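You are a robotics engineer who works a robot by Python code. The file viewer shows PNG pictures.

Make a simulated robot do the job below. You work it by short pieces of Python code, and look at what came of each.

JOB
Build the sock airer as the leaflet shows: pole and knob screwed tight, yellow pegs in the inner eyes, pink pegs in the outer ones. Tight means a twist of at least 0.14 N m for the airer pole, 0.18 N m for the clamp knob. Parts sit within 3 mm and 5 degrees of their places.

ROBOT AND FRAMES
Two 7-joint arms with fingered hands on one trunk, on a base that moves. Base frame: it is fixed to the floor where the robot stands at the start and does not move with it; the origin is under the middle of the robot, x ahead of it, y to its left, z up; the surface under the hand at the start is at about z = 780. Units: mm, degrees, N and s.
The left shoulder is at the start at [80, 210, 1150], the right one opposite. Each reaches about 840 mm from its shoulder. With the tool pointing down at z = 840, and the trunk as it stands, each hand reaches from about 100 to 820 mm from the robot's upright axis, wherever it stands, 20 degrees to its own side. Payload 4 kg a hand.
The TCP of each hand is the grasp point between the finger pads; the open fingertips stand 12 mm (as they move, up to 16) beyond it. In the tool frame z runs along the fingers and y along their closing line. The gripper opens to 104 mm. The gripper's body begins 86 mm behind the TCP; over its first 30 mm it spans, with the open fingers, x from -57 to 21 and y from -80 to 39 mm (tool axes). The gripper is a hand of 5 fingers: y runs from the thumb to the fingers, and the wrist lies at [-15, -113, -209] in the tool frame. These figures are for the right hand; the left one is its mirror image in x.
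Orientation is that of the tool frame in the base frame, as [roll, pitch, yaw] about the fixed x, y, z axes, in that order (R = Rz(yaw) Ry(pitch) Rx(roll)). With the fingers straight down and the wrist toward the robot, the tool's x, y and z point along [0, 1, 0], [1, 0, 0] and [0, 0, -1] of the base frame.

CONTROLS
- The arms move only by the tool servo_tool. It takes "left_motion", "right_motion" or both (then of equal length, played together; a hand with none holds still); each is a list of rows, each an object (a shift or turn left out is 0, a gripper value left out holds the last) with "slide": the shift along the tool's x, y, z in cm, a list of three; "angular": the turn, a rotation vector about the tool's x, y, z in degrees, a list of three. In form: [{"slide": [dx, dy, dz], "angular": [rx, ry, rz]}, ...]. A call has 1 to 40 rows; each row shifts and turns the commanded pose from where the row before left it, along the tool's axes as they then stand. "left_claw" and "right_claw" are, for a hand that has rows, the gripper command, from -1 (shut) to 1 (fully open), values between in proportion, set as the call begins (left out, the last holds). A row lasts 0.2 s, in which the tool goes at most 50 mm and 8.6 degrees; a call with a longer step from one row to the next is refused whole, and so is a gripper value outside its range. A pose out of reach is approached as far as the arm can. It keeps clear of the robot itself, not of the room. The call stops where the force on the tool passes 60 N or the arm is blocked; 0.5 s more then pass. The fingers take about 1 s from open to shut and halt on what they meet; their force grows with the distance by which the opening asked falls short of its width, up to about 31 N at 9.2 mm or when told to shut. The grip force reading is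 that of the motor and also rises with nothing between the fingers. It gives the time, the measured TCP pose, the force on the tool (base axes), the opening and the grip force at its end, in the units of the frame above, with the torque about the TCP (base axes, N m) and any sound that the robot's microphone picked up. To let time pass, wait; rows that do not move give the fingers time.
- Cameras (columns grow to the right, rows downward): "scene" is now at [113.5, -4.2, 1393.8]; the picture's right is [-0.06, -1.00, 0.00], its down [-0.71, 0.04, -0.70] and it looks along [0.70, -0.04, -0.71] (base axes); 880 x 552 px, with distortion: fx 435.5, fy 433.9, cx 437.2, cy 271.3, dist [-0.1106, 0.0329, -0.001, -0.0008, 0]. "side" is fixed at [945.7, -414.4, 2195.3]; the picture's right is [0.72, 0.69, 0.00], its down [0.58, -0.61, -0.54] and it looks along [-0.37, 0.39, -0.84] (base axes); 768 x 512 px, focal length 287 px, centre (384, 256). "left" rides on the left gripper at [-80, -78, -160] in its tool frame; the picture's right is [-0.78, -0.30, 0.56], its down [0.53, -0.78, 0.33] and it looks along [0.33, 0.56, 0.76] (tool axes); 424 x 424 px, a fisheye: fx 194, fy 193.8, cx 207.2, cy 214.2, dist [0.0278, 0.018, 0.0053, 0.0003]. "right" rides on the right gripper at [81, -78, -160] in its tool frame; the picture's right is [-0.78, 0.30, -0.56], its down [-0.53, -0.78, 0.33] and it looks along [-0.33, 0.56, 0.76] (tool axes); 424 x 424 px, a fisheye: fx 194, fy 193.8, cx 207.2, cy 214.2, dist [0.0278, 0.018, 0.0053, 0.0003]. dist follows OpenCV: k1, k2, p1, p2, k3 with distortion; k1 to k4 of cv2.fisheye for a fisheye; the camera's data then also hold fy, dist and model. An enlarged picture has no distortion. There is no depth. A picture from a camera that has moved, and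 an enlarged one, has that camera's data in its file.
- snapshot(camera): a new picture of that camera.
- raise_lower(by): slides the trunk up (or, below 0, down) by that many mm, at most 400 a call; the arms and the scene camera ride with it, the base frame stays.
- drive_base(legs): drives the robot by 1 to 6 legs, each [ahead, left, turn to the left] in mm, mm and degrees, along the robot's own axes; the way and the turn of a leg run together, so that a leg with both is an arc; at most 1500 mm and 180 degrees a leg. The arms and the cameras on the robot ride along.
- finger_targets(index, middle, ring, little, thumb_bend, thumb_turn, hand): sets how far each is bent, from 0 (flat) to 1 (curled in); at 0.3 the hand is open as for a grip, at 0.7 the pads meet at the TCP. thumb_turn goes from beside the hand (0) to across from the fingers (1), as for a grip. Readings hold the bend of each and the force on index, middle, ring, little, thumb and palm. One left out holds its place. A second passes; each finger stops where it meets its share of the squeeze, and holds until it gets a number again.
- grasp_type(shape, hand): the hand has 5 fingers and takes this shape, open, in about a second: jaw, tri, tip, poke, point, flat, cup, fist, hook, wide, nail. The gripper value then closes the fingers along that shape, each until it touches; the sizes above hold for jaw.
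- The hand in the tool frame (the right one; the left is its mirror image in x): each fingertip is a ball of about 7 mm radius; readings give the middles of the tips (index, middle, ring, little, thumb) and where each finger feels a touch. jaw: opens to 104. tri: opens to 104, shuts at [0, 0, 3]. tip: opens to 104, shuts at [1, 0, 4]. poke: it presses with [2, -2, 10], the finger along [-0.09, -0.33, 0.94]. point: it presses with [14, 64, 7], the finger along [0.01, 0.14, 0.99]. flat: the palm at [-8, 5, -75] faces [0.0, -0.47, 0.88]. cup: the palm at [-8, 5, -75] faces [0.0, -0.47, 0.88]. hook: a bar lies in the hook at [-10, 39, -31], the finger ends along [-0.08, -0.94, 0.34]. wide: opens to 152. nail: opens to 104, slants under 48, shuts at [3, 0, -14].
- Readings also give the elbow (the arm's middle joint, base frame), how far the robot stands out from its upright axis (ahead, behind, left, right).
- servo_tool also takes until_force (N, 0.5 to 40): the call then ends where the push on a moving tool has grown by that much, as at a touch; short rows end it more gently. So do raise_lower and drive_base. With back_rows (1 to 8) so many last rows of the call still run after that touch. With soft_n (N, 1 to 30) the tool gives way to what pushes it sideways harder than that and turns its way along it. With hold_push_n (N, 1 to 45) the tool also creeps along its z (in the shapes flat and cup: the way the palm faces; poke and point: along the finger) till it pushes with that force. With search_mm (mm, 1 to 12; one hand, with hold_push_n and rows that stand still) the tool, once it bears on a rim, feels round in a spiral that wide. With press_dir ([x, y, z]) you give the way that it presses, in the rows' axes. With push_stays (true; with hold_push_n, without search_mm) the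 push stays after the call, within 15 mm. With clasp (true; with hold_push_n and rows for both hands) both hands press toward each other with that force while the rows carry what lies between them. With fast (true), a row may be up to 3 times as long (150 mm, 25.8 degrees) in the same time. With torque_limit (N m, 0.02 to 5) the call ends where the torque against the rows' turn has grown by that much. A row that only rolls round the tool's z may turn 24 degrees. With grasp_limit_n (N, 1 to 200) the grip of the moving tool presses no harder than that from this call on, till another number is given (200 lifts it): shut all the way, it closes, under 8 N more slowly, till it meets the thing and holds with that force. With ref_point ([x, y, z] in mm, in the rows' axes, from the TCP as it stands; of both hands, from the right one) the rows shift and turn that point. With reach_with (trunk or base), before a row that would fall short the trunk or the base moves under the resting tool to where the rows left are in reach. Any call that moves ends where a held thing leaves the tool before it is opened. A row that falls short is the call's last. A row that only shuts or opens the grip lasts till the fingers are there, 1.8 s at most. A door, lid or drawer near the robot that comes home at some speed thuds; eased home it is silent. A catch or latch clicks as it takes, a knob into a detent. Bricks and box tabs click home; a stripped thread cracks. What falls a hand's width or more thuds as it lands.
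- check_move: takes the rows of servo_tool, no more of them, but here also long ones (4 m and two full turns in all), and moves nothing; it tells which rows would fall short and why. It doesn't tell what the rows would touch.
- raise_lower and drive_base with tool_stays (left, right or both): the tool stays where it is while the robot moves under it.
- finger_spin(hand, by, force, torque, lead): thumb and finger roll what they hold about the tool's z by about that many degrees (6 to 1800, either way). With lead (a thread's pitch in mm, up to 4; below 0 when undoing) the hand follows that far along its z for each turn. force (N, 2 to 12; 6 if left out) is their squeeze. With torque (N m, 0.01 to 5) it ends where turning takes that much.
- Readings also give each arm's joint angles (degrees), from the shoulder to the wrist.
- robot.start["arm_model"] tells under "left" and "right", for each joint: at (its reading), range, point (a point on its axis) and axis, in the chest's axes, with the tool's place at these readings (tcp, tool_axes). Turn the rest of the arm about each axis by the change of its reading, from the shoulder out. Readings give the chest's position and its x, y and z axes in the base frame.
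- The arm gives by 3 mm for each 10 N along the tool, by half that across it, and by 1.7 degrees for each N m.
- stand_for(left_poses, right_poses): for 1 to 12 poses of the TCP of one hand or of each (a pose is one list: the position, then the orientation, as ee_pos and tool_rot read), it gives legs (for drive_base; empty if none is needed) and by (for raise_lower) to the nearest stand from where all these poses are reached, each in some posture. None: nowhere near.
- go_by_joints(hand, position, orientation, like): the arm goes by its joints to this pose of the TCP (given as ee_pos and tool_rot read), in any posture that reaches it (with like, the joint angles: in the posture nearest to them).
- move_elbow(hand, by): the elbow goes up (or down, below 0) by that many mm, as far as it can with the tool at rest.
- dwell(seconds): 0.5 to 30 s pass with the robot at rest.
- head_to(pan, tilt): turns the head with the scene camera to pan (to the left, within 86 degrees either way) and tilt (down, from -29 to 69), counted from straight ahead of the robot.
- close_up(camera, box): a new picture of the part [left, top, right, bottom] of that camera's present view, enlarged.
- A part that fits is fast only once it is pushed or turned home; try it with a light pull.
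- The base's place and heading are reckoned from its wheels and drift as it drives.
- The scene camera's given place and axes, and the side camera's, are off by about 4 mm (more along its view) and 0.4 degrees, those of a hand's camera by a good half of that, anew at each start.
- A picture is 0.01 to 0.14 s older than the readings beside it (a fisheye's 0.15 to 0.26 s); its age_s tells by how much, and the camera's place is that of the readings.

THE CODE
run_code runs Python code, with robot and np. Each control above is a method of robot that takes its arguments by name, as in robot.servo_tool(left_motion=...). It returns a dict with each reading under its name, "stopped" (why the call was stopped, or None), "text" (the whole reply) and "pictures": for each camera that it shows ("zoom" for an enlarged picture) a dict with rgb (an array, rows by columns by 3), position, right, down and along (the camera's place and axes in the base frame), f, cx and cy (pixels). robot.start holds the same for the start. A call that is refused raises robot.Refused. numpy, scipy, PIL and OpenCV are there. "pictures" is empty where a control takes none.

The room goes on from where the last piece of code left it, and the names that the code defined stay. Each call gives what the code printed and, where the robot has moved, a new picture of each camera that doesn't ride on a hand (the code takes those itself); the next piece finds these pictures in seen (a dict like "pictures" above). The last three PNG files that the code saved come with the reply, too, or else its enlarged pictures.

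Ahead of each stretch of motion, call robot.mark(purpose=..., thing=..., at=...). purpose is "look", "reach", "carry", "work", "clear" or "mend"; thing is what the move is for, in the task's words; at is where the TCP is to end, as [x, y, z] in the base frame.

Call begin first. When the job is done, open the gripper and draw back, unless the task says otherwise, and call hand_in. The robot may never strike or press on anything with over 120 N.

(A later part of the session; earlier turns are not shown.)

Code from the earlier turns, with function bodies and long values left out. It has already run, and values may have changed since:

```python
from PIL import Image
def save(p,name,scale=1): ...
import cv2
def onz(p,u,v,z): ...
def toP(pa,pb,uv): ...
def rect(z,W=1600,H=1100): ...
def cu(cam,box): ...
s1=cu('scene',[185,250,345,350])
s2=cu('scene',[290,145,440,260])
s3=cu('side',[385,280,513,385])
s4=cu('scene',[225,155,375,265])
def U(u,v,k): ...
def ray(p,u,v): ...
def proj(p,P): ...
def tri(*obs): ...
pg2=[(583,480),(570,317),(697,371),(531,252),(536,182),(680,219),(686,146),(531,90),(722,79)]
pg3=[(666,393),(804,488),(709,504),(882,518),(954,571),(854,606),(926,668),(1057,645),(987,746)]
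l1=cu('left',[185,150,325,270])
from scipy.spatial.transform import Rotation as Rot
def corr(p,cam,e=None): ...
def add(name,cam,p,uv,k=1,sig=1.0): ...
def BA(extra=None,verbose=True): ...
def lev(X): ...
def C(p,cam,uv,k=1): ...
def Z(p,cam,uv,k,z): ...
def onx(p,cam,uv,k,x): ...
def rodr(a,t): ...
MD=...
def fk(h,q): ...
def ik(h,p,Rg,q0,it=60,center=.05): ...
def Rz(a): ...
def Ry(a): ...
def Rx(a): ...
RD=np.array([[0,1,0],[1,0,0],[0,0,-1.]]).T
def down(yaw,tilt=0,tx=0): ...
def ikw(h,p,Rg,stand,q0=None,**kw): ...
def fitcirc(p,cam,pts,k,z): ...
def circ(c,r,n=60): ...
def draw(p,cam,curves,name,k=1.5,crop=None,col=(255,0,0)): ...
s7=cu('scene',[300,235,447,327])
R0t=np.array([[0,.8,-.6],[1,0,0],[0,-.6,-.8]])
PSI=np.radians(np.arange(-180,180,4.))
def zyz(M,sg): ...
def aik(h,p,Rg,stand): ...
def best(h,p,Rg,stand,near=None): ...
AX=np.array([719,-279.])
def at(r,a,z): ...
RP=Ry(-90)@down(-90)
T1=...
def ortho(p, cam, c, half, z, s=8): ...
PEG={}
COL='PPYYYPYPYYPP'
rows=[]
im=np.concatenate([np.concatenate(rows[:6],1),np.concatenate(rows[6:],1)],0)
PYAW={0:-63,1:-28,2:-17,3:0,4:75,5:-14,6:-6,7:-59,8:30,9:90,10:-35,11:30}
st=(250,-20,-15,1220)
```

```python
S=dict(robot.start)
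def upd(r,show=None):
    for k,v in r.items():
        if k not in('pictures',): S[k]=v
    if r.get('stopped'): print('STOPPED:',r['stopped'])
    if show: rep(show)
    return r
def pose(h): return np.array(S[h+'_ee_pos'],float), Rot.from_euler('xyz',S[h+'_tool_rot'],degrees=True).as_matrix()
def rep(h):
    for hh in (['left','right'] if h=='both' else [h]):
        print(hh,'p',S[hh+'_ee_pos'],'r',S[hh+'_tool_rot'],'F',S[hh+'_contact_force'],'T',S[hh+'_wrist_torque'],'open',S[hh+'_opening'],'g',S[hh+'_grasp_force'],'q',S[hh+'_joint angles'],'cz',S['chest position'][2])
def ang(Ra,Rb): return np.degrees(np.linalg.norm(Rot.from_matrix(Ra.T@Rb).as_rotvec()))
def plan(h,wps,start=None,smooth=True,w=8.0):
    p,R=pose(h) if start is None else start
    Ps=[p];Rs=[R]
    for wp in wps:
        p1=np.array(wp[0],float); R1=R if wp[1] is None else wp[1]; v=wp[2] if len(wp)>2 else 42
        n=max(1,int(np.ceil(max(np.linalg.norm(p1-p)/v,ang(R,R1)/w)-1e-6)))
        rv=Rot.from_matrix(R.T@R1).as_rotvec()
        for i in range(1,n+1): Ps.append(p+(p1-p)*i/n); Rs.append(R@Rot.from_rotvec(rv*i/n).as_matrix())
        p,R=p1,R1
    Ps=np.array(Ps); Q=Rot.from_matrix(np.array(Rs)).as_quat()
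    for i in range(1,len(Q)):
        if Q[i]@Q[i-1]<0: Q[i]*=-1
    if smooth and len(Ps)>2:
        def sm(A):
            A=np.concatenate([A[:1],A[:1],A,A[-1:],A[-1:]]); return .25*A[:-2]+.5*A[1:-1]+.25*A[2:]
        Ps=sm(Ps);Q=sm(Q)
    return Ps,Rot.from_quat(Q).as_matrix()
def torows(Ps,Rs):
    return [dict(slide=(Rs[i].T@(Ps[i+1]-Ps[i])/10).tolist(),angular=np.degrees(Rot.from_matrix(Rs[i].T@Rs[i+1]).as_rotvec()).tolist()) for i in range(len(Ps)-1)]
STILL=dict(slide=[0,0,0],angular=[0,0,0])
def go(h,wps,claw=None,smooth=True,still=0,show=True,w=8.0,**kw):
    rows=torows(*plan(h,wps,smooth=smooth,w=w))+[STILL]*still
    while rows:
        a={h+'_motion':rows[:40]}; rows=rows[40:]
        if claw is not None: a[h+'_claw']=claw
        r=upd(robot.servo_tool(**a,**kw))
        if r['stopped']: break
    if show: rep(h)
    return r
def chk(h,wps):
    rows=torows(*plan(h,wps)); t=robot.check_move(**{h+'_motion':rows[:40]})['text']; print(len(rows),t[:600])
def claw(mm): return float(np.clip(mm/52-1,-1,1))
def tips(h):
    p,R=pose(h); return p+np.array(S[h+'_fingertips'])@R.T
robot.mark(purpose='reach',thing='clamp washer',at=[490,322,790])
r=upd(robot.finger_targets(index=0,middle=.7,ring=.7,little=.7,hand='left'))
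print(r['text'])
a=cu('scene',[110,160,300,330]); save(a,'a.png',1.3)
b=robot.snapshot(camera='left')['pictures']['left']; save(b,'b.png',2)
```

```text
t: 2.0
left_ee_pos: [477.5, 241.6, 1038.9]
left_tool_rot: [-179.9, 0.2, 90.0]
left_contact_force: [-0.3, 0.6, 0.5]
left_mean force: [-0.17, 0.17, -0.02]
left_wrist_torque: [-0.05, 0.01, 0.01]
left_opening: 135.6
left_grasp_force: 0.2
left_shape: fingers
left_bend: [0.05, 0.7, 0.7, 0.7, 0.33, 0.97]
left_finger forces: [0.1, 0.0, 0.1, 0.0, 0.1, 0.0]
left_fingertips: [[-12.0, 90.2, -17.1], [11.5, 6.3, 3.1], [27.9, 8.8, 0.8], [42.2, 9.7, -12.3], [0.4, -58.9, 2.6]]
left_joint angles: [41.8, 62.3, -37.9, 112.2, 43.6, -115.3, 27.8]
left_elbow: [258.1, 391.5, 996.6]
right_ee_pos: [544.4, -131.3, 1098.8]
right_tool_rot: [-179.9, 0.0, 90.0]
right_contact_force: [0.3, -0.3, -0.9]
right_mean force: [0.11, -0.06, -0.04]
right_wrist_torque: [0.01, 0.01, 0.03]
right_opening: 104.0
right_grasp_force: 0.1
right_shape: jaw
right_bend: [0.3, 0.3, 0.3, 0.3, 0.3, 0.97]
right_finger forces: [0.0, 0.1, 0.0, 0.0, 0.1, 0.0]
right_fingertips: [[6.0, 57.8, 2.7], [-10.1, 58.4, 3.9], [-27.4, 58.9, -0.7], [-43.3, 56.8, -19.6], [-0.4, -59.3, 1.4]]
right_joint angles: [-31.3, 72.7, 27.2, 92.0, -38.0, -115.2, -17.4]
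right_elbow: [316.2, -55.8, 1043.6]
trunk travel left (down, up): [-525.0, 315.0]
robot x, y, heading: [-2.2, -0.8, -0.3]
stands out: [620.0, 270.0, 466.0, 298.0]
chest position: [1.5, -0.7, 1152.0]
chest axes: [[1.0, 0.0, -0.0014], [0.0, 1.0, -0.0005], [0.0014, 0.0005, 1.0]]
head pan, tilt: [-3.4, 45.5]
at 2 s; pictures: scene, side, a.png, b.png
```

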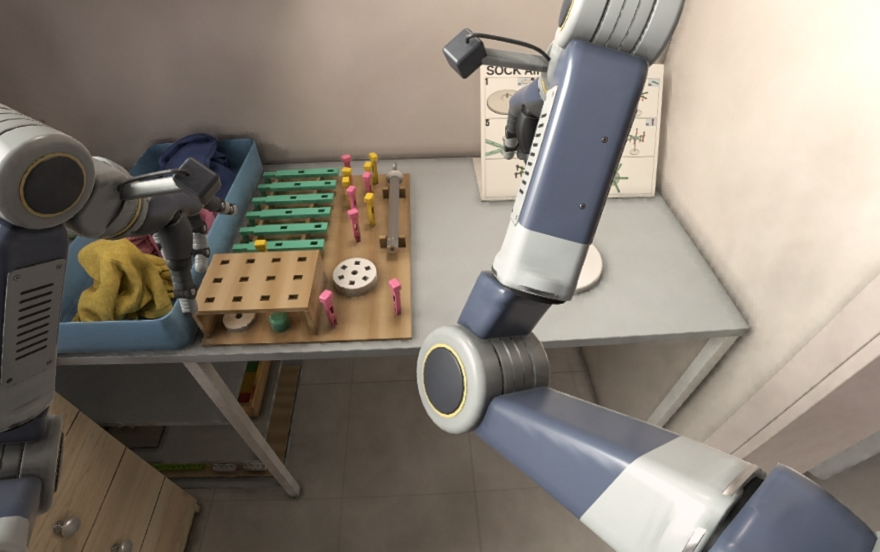

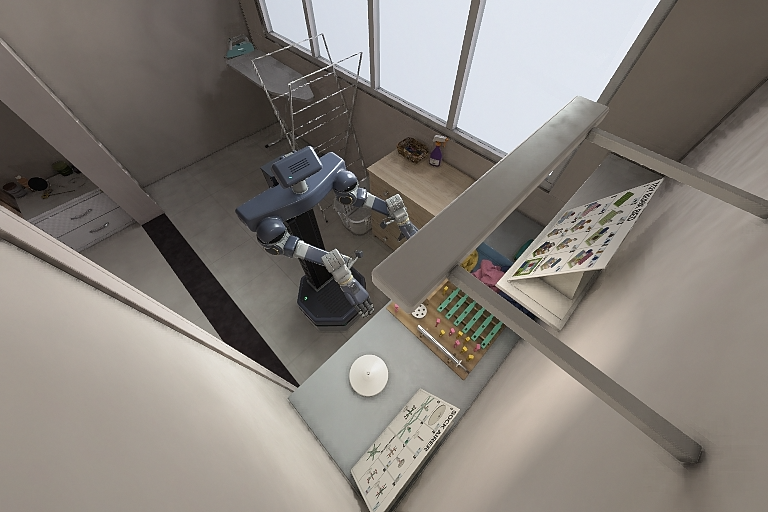

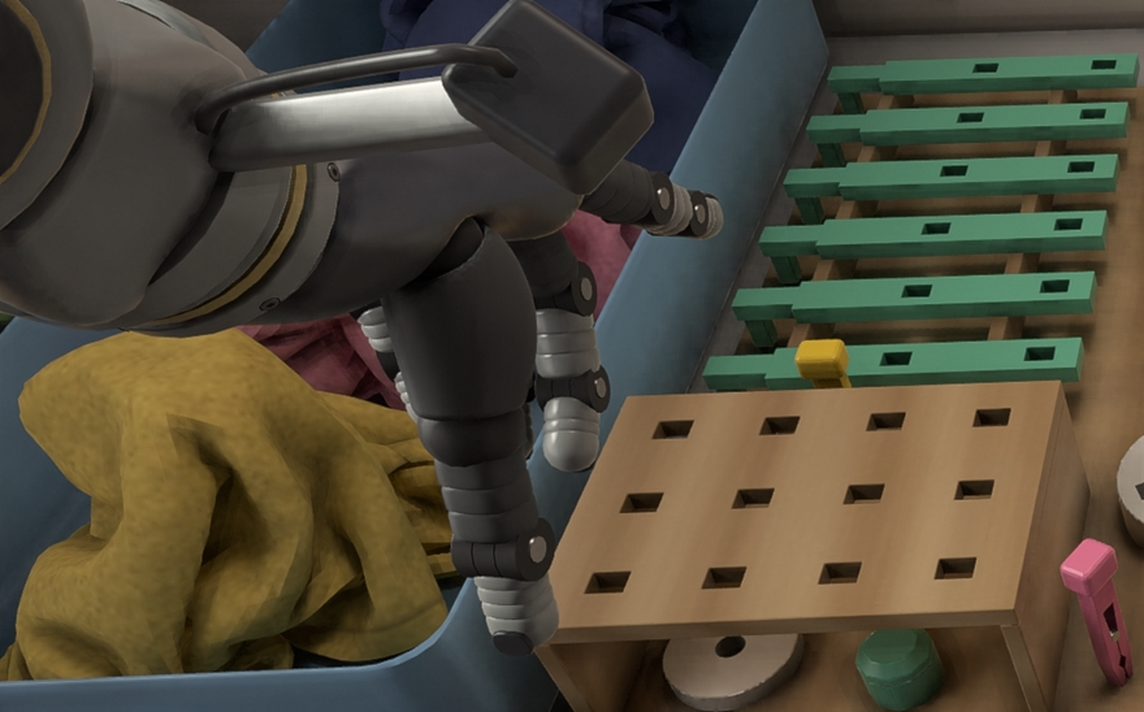

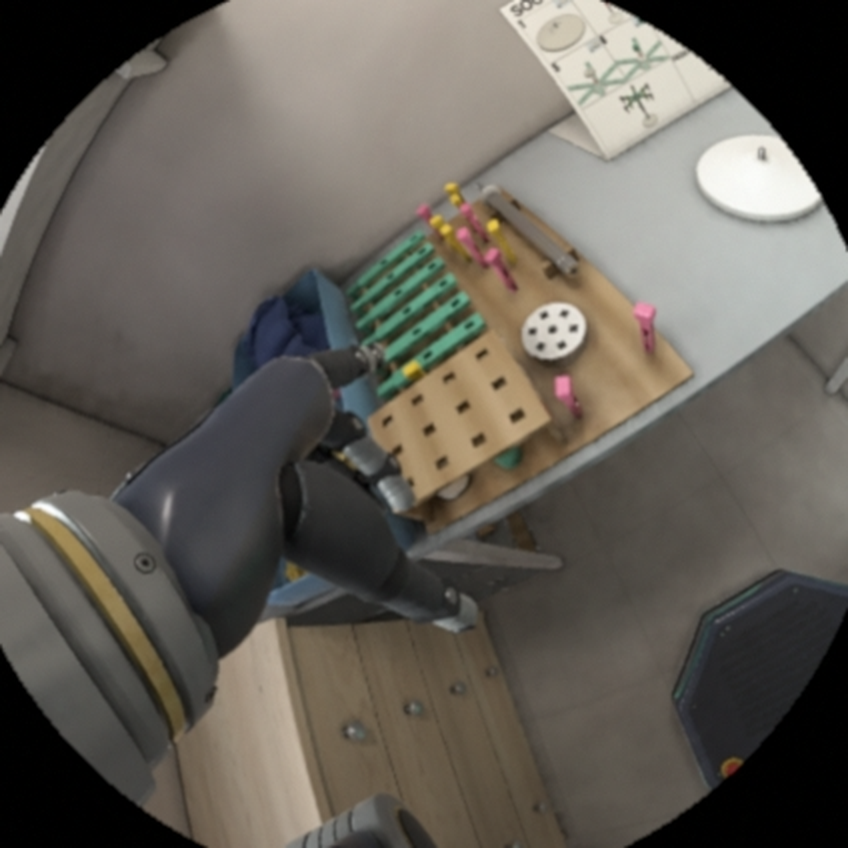

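```python
def ontool(h,p,cam,uv,k,xt):
    P,R=pose(h); q=corr(p,cam); o=R.T@(q['position']-P); d=R.T@ray(q,*U(*uv,k)); return o+d*(xt-o[0])/d[0]
for n,uv,xt in [('iPIP',(662,197),-18),('iDIP',(700,213),-19),('itip',(706,217),-12),('mPIP',(586,288),3),('mDIP',(601,388),4),('mtip',(570,447),11.5),('tIP',(538,549),-9),('ttip',(520,625),0)]:
    print(n,ontool('left',a,'scene',uv,1.3,xt))
rr=robot.snapshot(camera='right'); print(rr.keys())
c=cu('right',[0,90,130,230]); save(c,'c.png',2)
draw(a,'scene',[t for t in tips('left')],'a.png',2,crop=(500,100,1300,1080))
print(rr['text'][:500])
```

```text
iPIP [-18.   57.2 -46.5]
iDIP [-19.   72.2 -29.4]
itip [-12.   88.2 -16.1]
mPIP [  3.   35.8 -31. ]
mDIP [ 4.  21.  -5.3]
mtip [11.5  5.7  3.6]
tIP [ -9.  -55.6 -18.9]
ttip [  0.  -65.   -0.4]
dict_keys(['stopped', 'text', 'taken', 'pictures'])
taken
at 2 s; pictures: c.png, a.png
```

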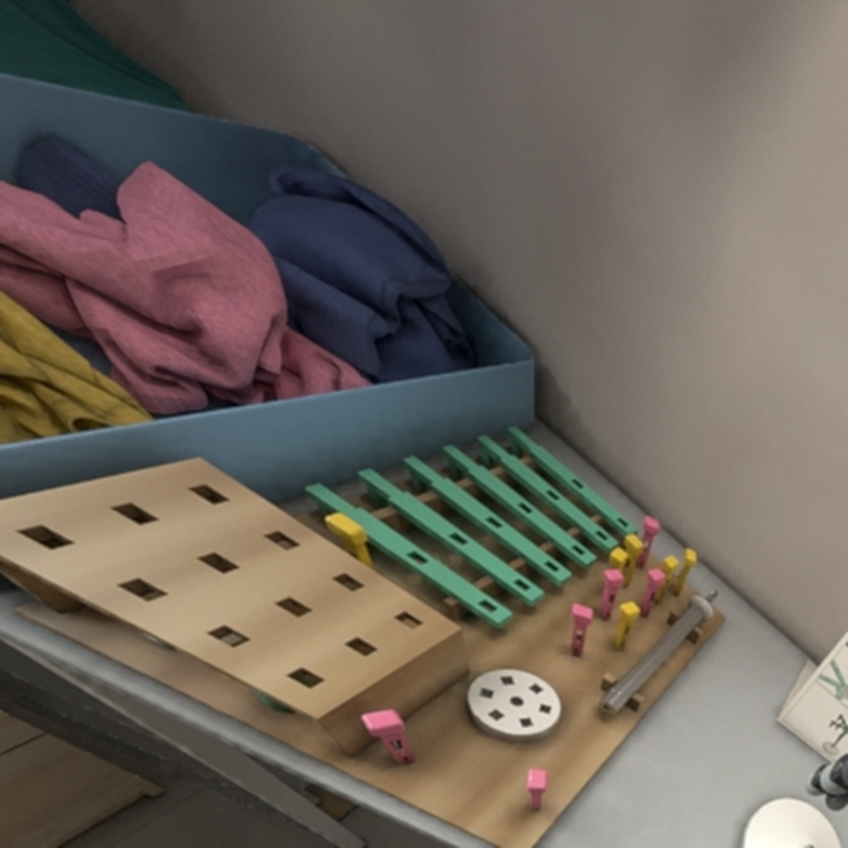

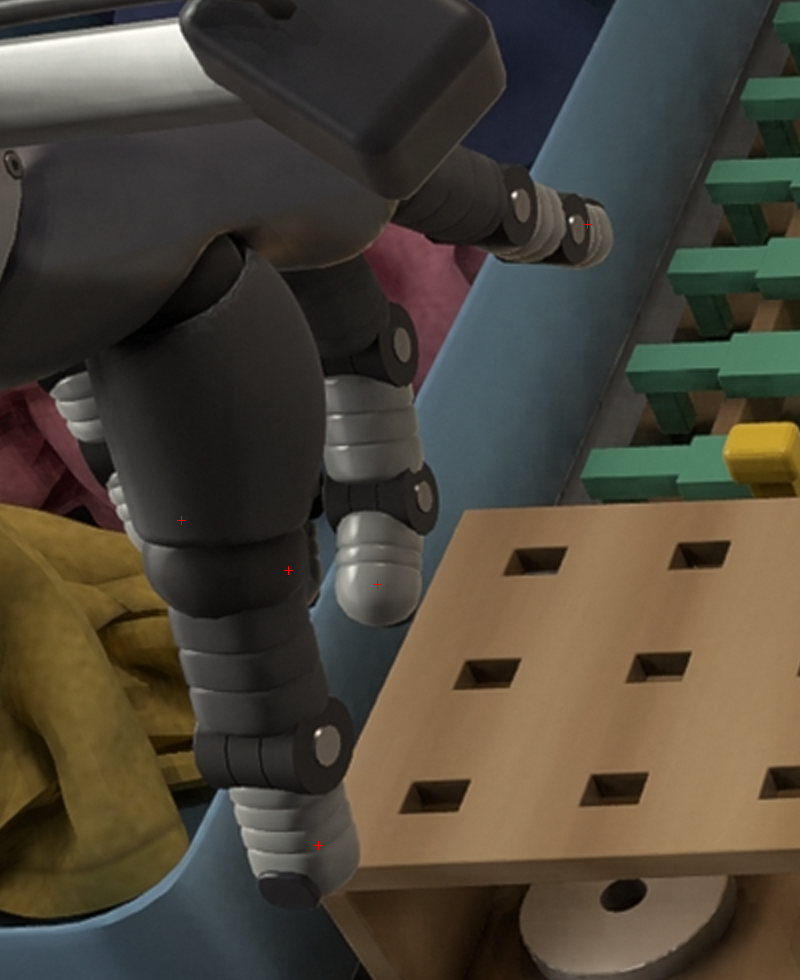

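```python
print('table edge',Z(l1,'left',(640,940),3,780),Z(l1,'left',(300,1135),3,780))
IT=np.array([-12,90.2,-17.1]); Rg=down(15)
def tcp_for(tip,R,off=IT): return np.array(tip,float)-R@off
wps=[(tcp_for((535,300,930),Rg),Rg),(tcp_for((537,316,850),Rg),Rg,35),(tcp_for((556,316.5,812),Rg),Rg,20)]
chk('left',wps)
robot.mark(purpose='reach',thing='clamp washer',at=tcp_for((596,316.5,802),Rg).tolist())
r=go('left',wps)
print(tips('left'),S['left_bend'],wps[-1][0])
def aim(cam,P,half):
    p=robot.snapshot(camera=cam)['pictures'][cam]; u,v=proj(corr(p,cam),np.array(P,float)); H,W=p['rgb'].shape[:2]
    hw=half*W/H if cam in('scene','side') else half
    u=np.clip(u,hw,W-hw); v=np.clip(v,half,H-half)
    return cu(cam,[int(round(u-hw)),int(round(v-half)),int(round(u+hw)),int(round(v+half))])
la=aim('left',(590,285,810),85); save(la,'a.png',2.5)
sa=aim('scene',(570,290,810),55); save(sa,'b.png',1.3)
```

```text
table edge [540.4 243.8 780. ] [537.7 362.3 780. ]
12 every row is in reach
left fingertips at the last pose, as now bent (base frame): [[555.0, 318.0, 811.0], [469.0, 317.0, 790.0], [466.0, 333.0, 793.0], [463.0, 349.0, 806.0], [408.0, 290.0, 792.0]]
left p [464.0, 304.0, 794.4] r [180.0, -0.1, 104.9] F [-0.5, -0.2, 0.1] T [-0.01, 0.0, 0.02] open 145.6 g 0.0 q [81.3, 27.0, -81.3, 108.6, 13.6, -76.4, 23.6] cz 1151.9
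[[561.8 317.8 819.8]
 [467.1 316.7 791.3]
 [465.3 333.2 793.6]
 [462.5 347.3 806.8]
 [407.  289.2 791.8]] [0.0, 0.7, 0.7, 0.7, 0.33, 0.97] [465.8 304.7 794.9]
at 5 s; pictures: scene, side, a.png, b.png
```

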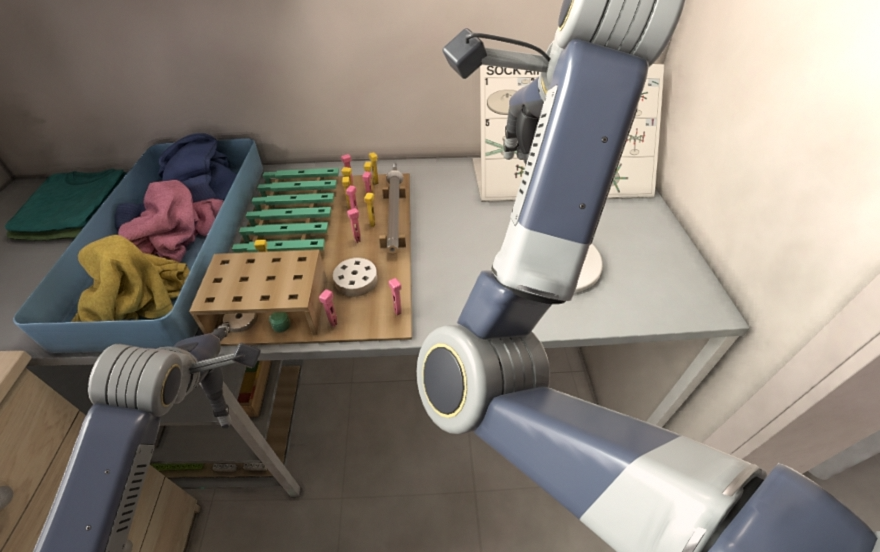

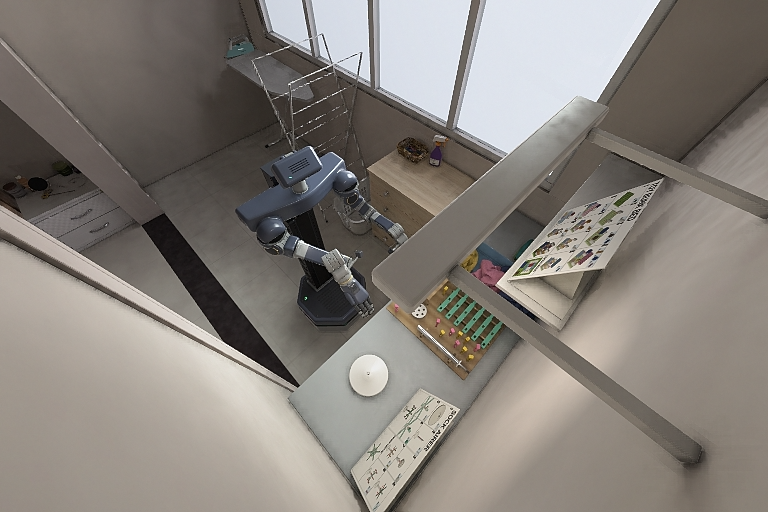

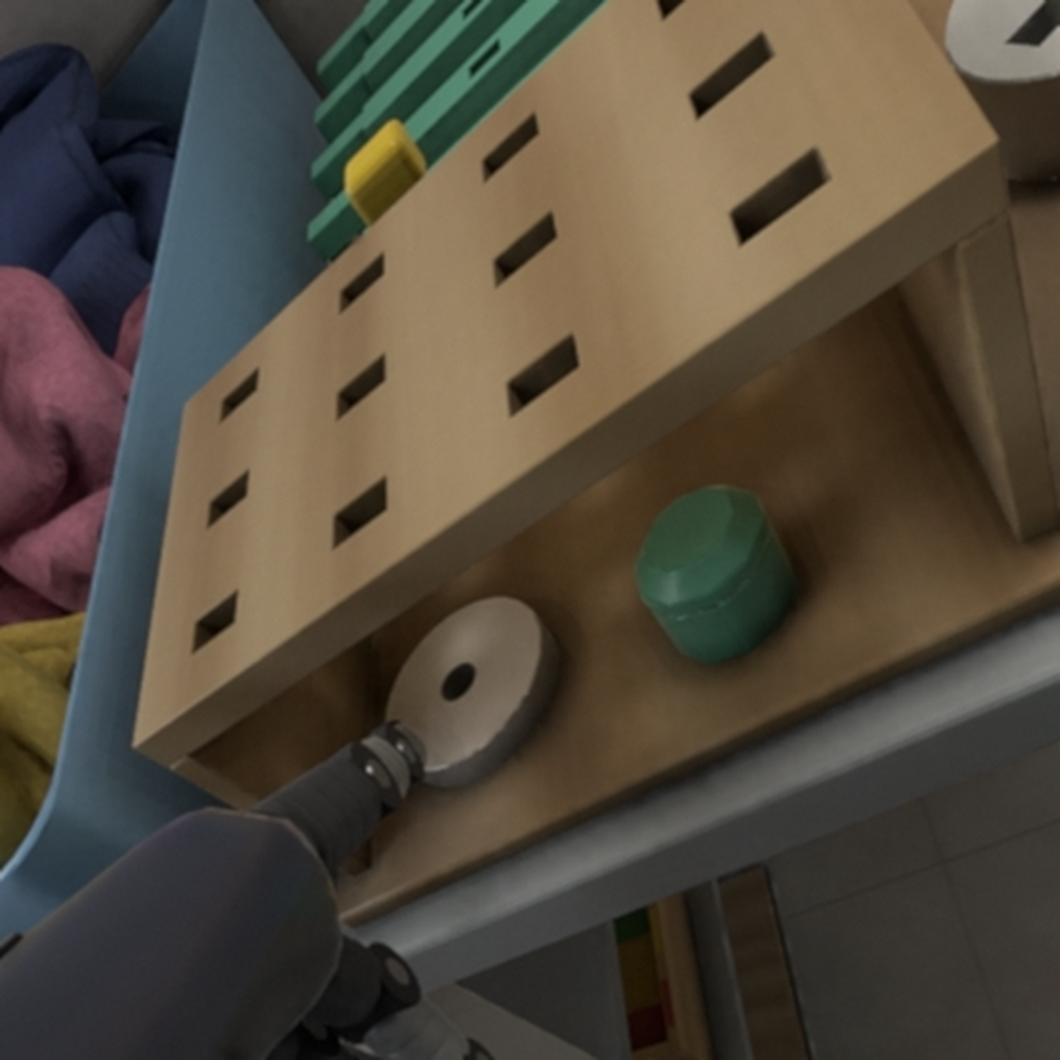

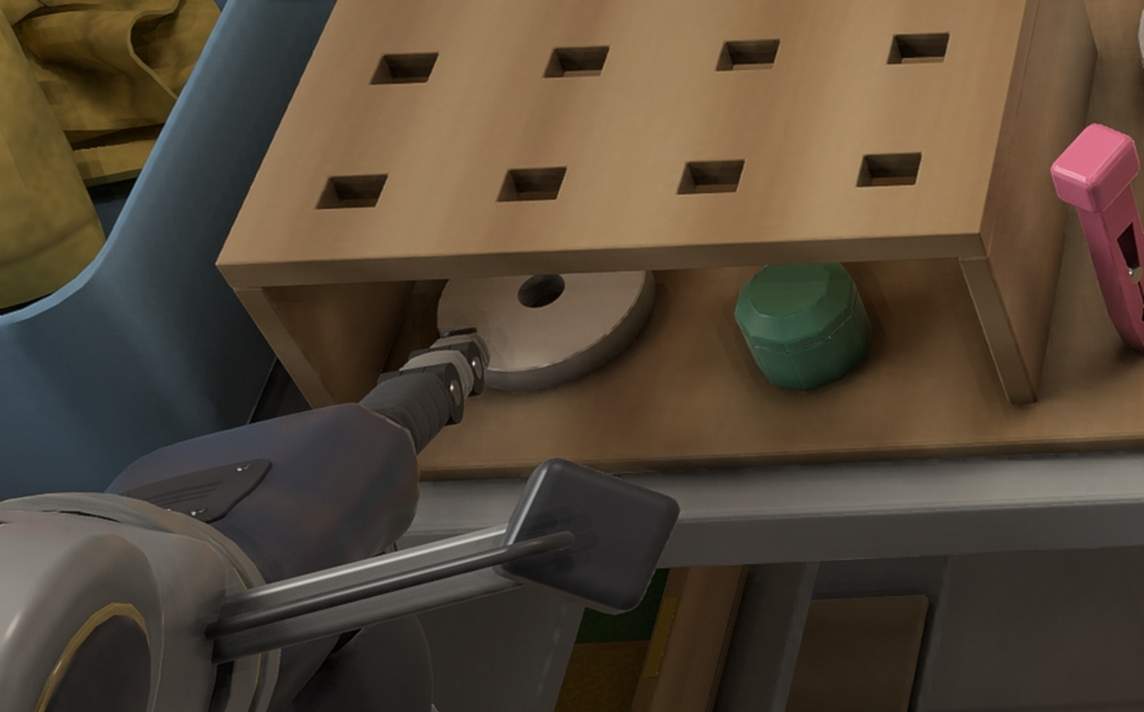

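```python
hl2=[(240,394),(362,282),(511,148),None,(228,499),(361,386),(525,250),(731,75),(215,621),(360,513),(543,375),(780,196)]
for i in range(12):
    if hl2[i]: add(f'rack{i}','left',la,hl2[i],2.5,.6)
add('wash','left',la,(458,682),2.5,.6); add('wash','scene',s1,(460,535),1.5,.8)
X=BA(lev)
for n in ['eye0','eye11','rack8','rack11','hub','wash']: print(n,X[n])
print('knob top',tri(C(la,'left',(704,531),2.5),C(s1,'scene',(783,532),1.5)))
print('rack corners',Z(la,'left',(134,746),2.5,X['rack8'][2]),Z(la,'left',(999,142),2.5,X['rack8'][2]),'leg foot',tri(C(la,'left',(1019,540),2.5),C(s1,'scene',(1063,681),1.5)),'under',tri(C(la,'left',(956,245),2.5),C(s1,'scene',(997,493),1.5)))
print('board edge',Z(la,'left',(700,755),2.5,786),'table edge',Z(la,'left',(800,795),2.5,780))
IT=np.array(S['left_fingertips'][0]); print(IT)
```

```text
rms 0.4546341984305009 max 1.9783260918273478
scene [-2.17, 4.95, 4.09, 0.09, 0.12, 0.24] [1.27, 1.24, 1.49, 0.07, 0.09, 0.1]
side [0.06, -1.21, -0.71, 0.24, 0.03, -0.1] [2.31, 2.33, 3.2, 0.1, 0.1, 0.12]
left [-0.23, -0.36, -2.41, 0.04, -0.14, 0.03] [1.01, 0.98, 1.32, 0.06, 0.06, 0.08]
right [-1.3, -0.16, -2.83, 0.04, -0.08, -0.05] [1.04, 1.01, 1.32, 0.09, 0.1, 0.1]
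eye0 [759.  269.1 824.2]
eye11 [1018.4  195.9  824.2]
rack8 [584.9 339.7 863.4]
rack11 [583.4 201.5 863.3]
hub [683.6 116.  811.9]
wash [599.6 315.4 801.5]
knob top (array([583.1, 237.7, 816. ]), [1.0, 1.0])
rack corners [562.9 366.2 863.4] [560.  175.5 863.4] leg foot (array([562.5, 182.3, 788.2]), [0.9, 0.9]) under (array([561.8, 182.3, 852.4]), [0.5, 0.5])
board edge [550.8 257.5 786. ] table edge [532.8 239.  780. ]
[-11.8  98.1 -25.4]
at 5 s; pictures: none, as the robot has not moved
```

```python
r=go('left',[(tcp_for((601,316,808),Rg),Rg,12)],until_force=4)
print(tips('left')[0])
r=go('left',[(tcp_for((601,316,794),Rg),Rg,1.5)],until_force=2.5,smooth=False)
print(r['text'][:900]); print(tips('left')[0])
lb=aim('left',(595,305,800),45); save(lb,'a.png',2)
sb=aim('scene',(595,305,800),35); save(sb,'b.png',1)
```

```text
STOPPED: stopped in row 5 (left hand): the force on the tool changed by as much as was asked; the commanded pose now lies on the row's line, as far along as the tool got
left p [499.4, 304.9, 788.9] r [-179.8, 0.0, 104.9] F [-1.6, 1.0, -2.9] T [-0.09, 0.07, 0.07] open 148.4 g 1.7 q [70.4, 31.8, -74.8, 101.2, 15.5, -74.5, 27.1] cz 1151.9
[599.9 318.5 818.2]
STOPPED: stopped in row 2 (left hand): the force on the tool changed by as much as was asked; the commanded pose now lies on the row's line, as far along as the tool got
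left p [498.7, 305.3, 787.3] r [-179.1, 0.0, 105.0] F [-3.6, 1.3, -6.6] T [-0.06, 0.19, 0.07] open 151.6 g 3.3 q [70.1, 31.9, -74.6, 100.8, 15.7, -74.7, 27.2] cz 1151.8
t: 8.3
left_ee_pos: [498.7, 305.3, 787.3]
left_tool_rot: [-179.1, 0.0, 105.0]
left_contact_force: [-3.6, 1.3, -6.6]
left_wrist_torque: [-0.06, 0.19, 0.07]
left_opening: 151.6
left_grasp_force: 3.3
left_shape: fingers
left_bend: [0.0, 0.7, 0.7, 0.7, 0.33, 0.97]
left_finger forces: [6.9, 0.1, 0.1, 0.1, 0.1, 0.1]
left_fingertips: [[-11.8, 103.1, -32.8], [11.5, 6.3, 3.1], [27.9, 8.8, 0.8], [42.2, 9.7, -12.3], [0.4, -58.9, 2.6]]
left_touch: [[-11.3, 67.5, -66.3], -, -, -, -]
left_joint angles: [70.1, 31.9, -74.6, 100.8, 15.7, -74.7, 27.2]
left_elbow: [113.0, 361.7, 894.1]
right_ee_pos: [544.9, -130.3, 1097.3]
right_tool_rot: [-179.9, 0.1, 90.0]
right_contact_force: [-0.1, -0.3, 0.5]
right_wrist_torque: [0.0, 0.02, 0.01]
right_opening: 104.0
right_grasp_force: 0.1
right_shape: jaw
right_bend: [0.3, 0.3, 0.3, 0.3, 0.3, 0.97]
right_finger forces: [0.1, 0.0, 0.0, 0.0, 0.1, 0.0]
right_fingertips: 
[601.8 320.7 818.5]
at 8 s; pictures: scene, side, a.png, b.png
```

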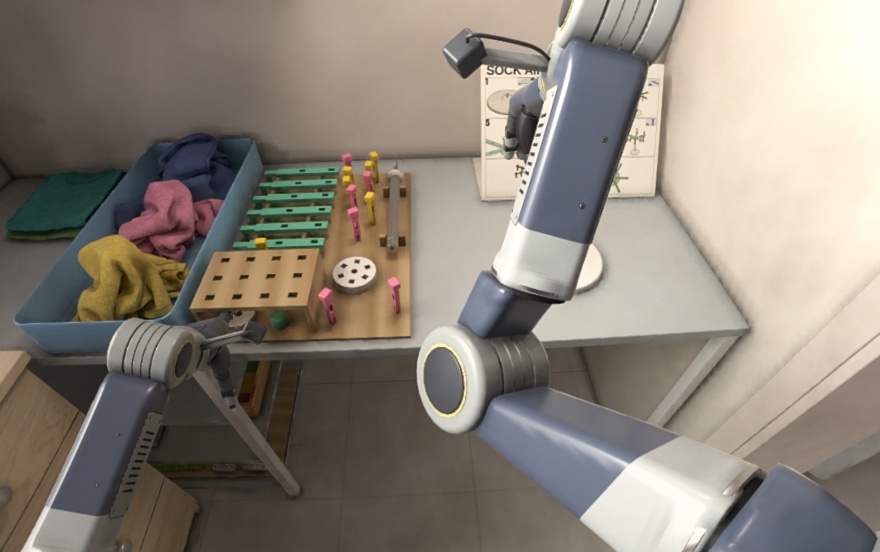

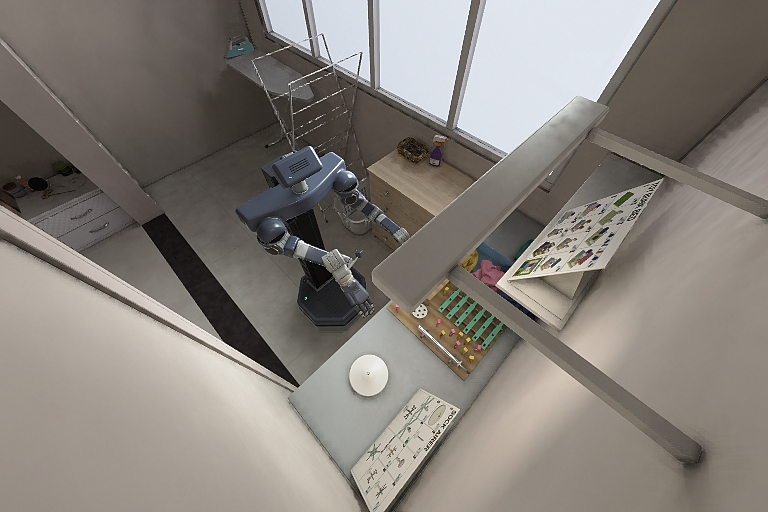

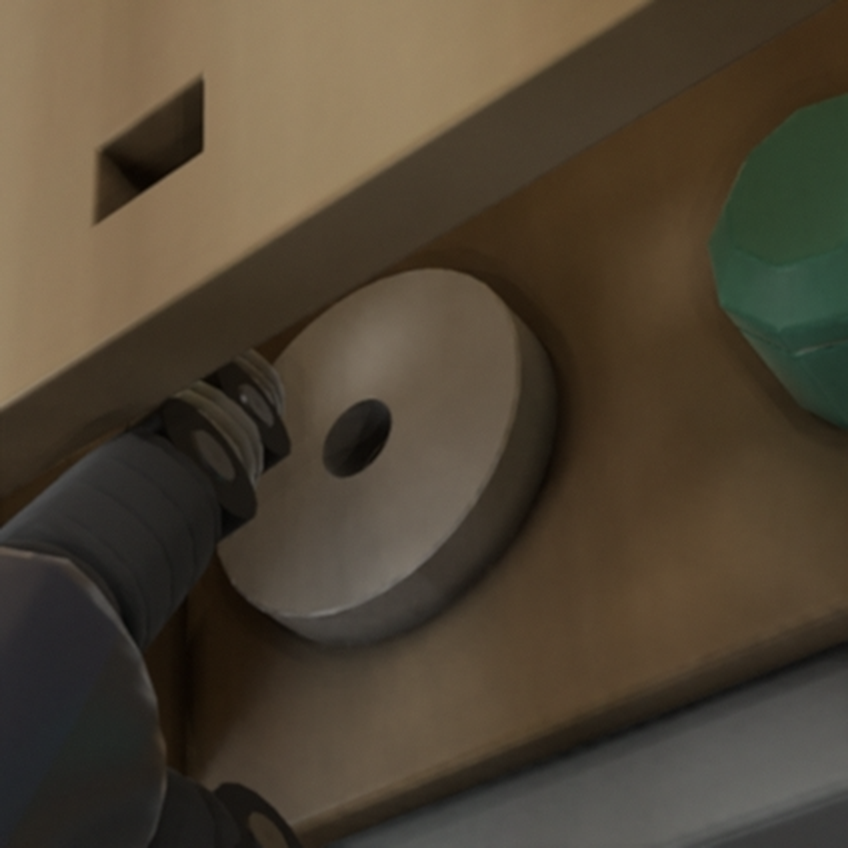

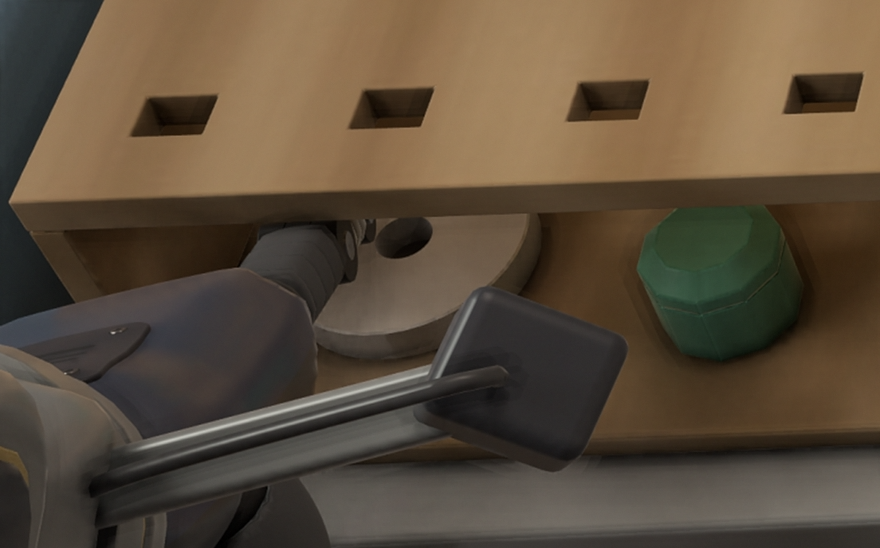

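```python
n2=cu('scene',[290,145,440,260]); n1=cu('scene',[185,250,345,350]); n3=cu('side',[385,280,513,385])
def blend(a,b): 
    ga=cv2.cvtColor(a['rgb'],cv2.COLOR_RGB2GRAY); gb=cv2.cvtColor(b['rgb'],cv2.COLOR_RGB2GRAY); return np.stack([ga,gb,gb],-1)
Image.fromarray(blend(s2,n2)).resize((1320,822)).save('a.png');Image.fromarray(blend(s1,n1)).resize((1320,822)).save('b.png');Image.fromarray(blend(s3,n3)).resize((1536,1024)).save('c.png')
print(n2['position'],s2['position'],n2['along']*100,s2['along']*100)
```

```text
[ 113.7   -3.6 1393.6] [ 113.5   -4.2 1393.8] [ 69.8  -4.2 -71.5] [ 69.8  -4.2 -71.5]
at 8 s; pictures: a.png, b.png, c.png
```

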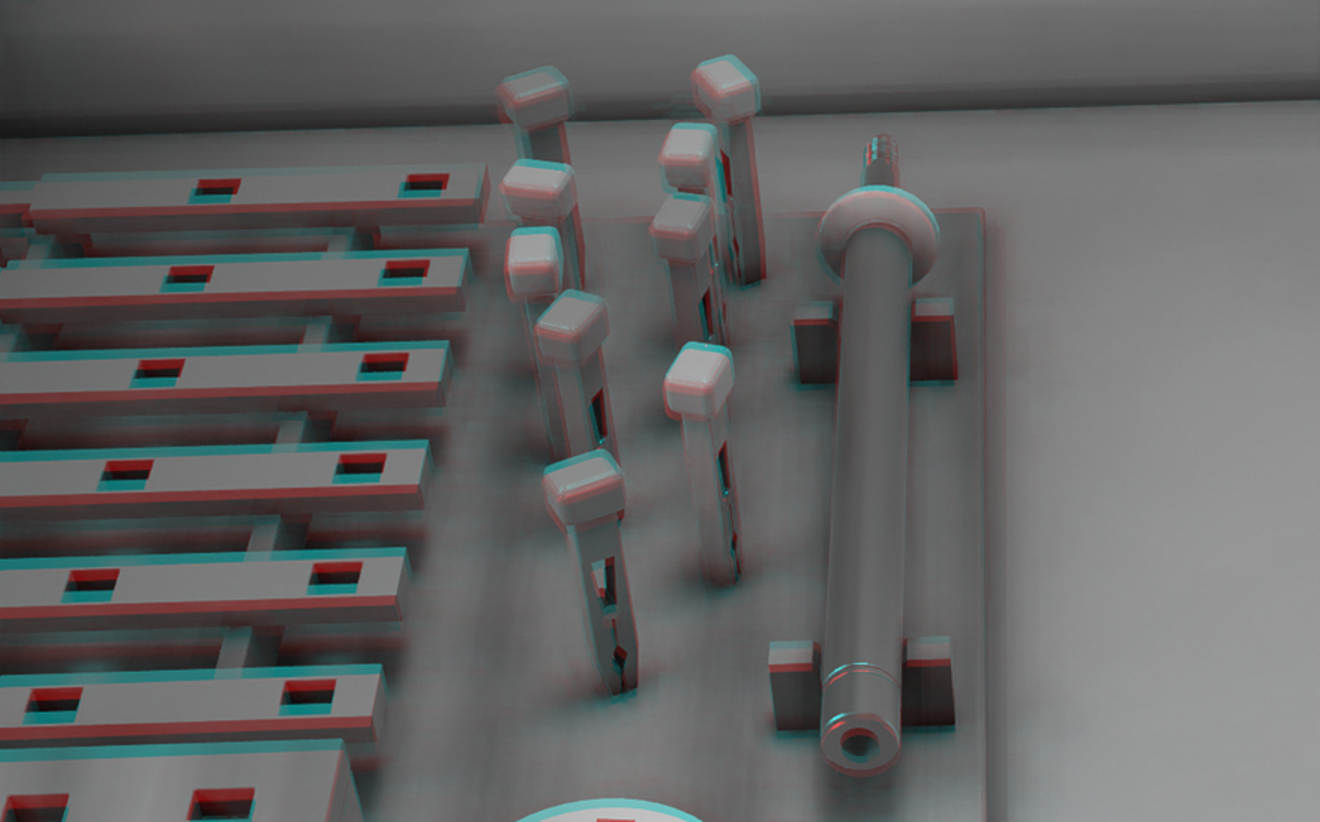

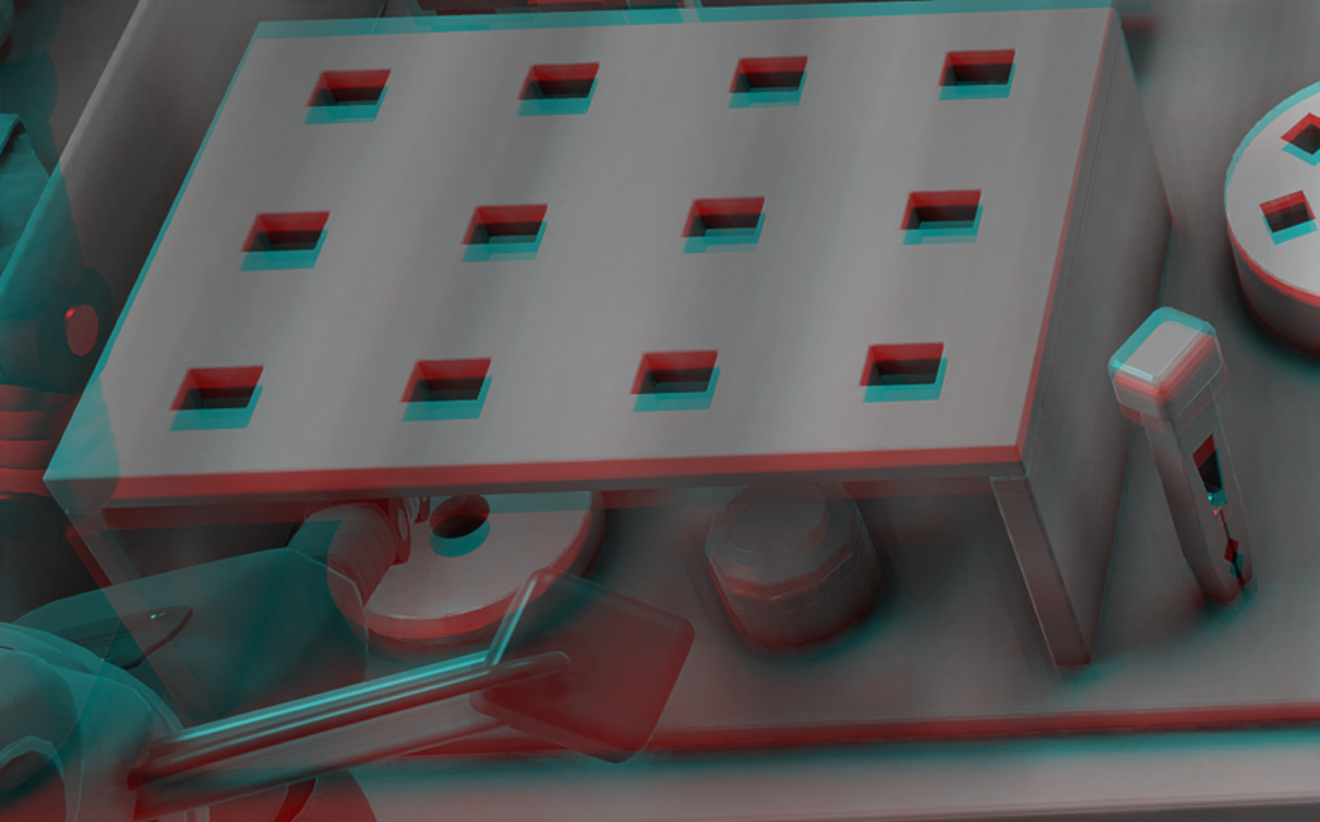

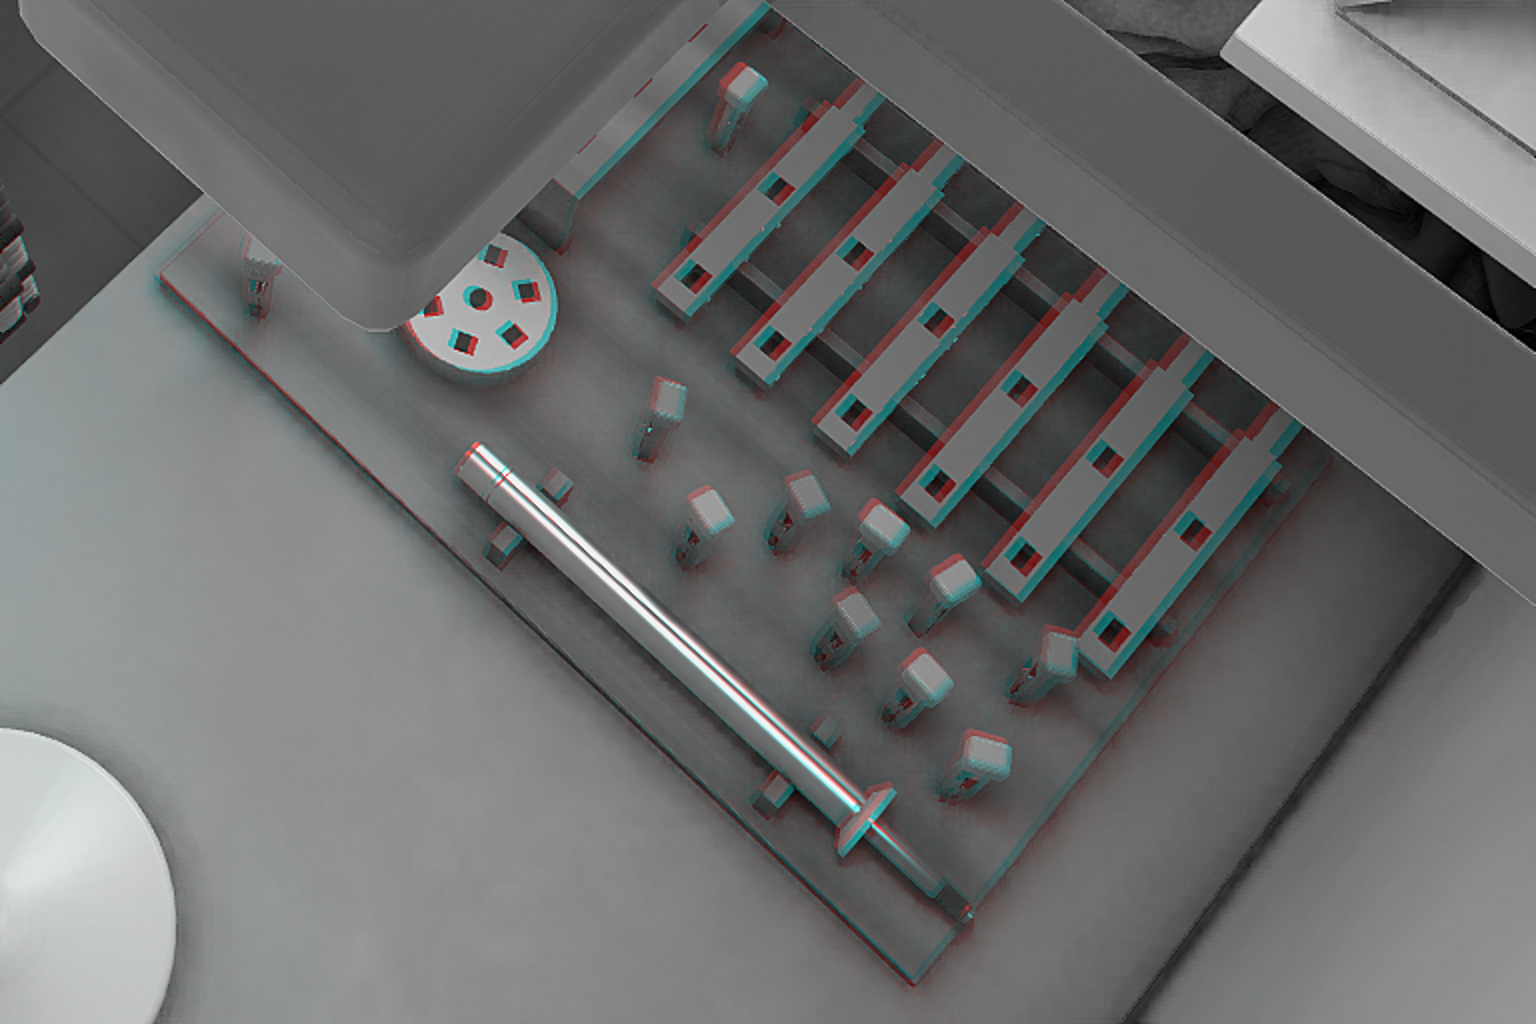

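```python
robot.mark(purpose='mend',thing='clamp washer',at=[498,305,780])
r=go('left',[((498,304.5,780),Rg,1.5)],smooth=False,still=2)
print(S['left_fingertips'][0],S['left_finger forces'],S['left_bend'],r.get('left_touch'),tips('left')[0])
n2=cu('scene',[290,145,440,260]); n1=cu('scene',[185,250,345,350])
lb=aim('left',(595,305,800),55); save(lb,'a.png',2)
Image.fromarray(blend(s1,n1)).resize((1320,822)).save('b.png')
```

```text
left p [498.7, 304.6, 784.9] r [179.2, 0.1, 105.1] F [-0.4, 0.1, -0.1] T [0.02, 0.04, 0.0] open 142.7 g 0.0 q [71.4, 30.1, -75.7, 100.9, 13.7, -72.5, 27.0] cz 1151.9
[-11.0, 96.0, -25.0] [0.1, 0.1, 0.0, 0.0, 0.1, 0.0] [0.01, 0.7, 0.7, 0.7, 0.33, 0.97] None [593.9 318.9 811.3]
at 10 s; pictures: scene, side, a.png, b.png
```

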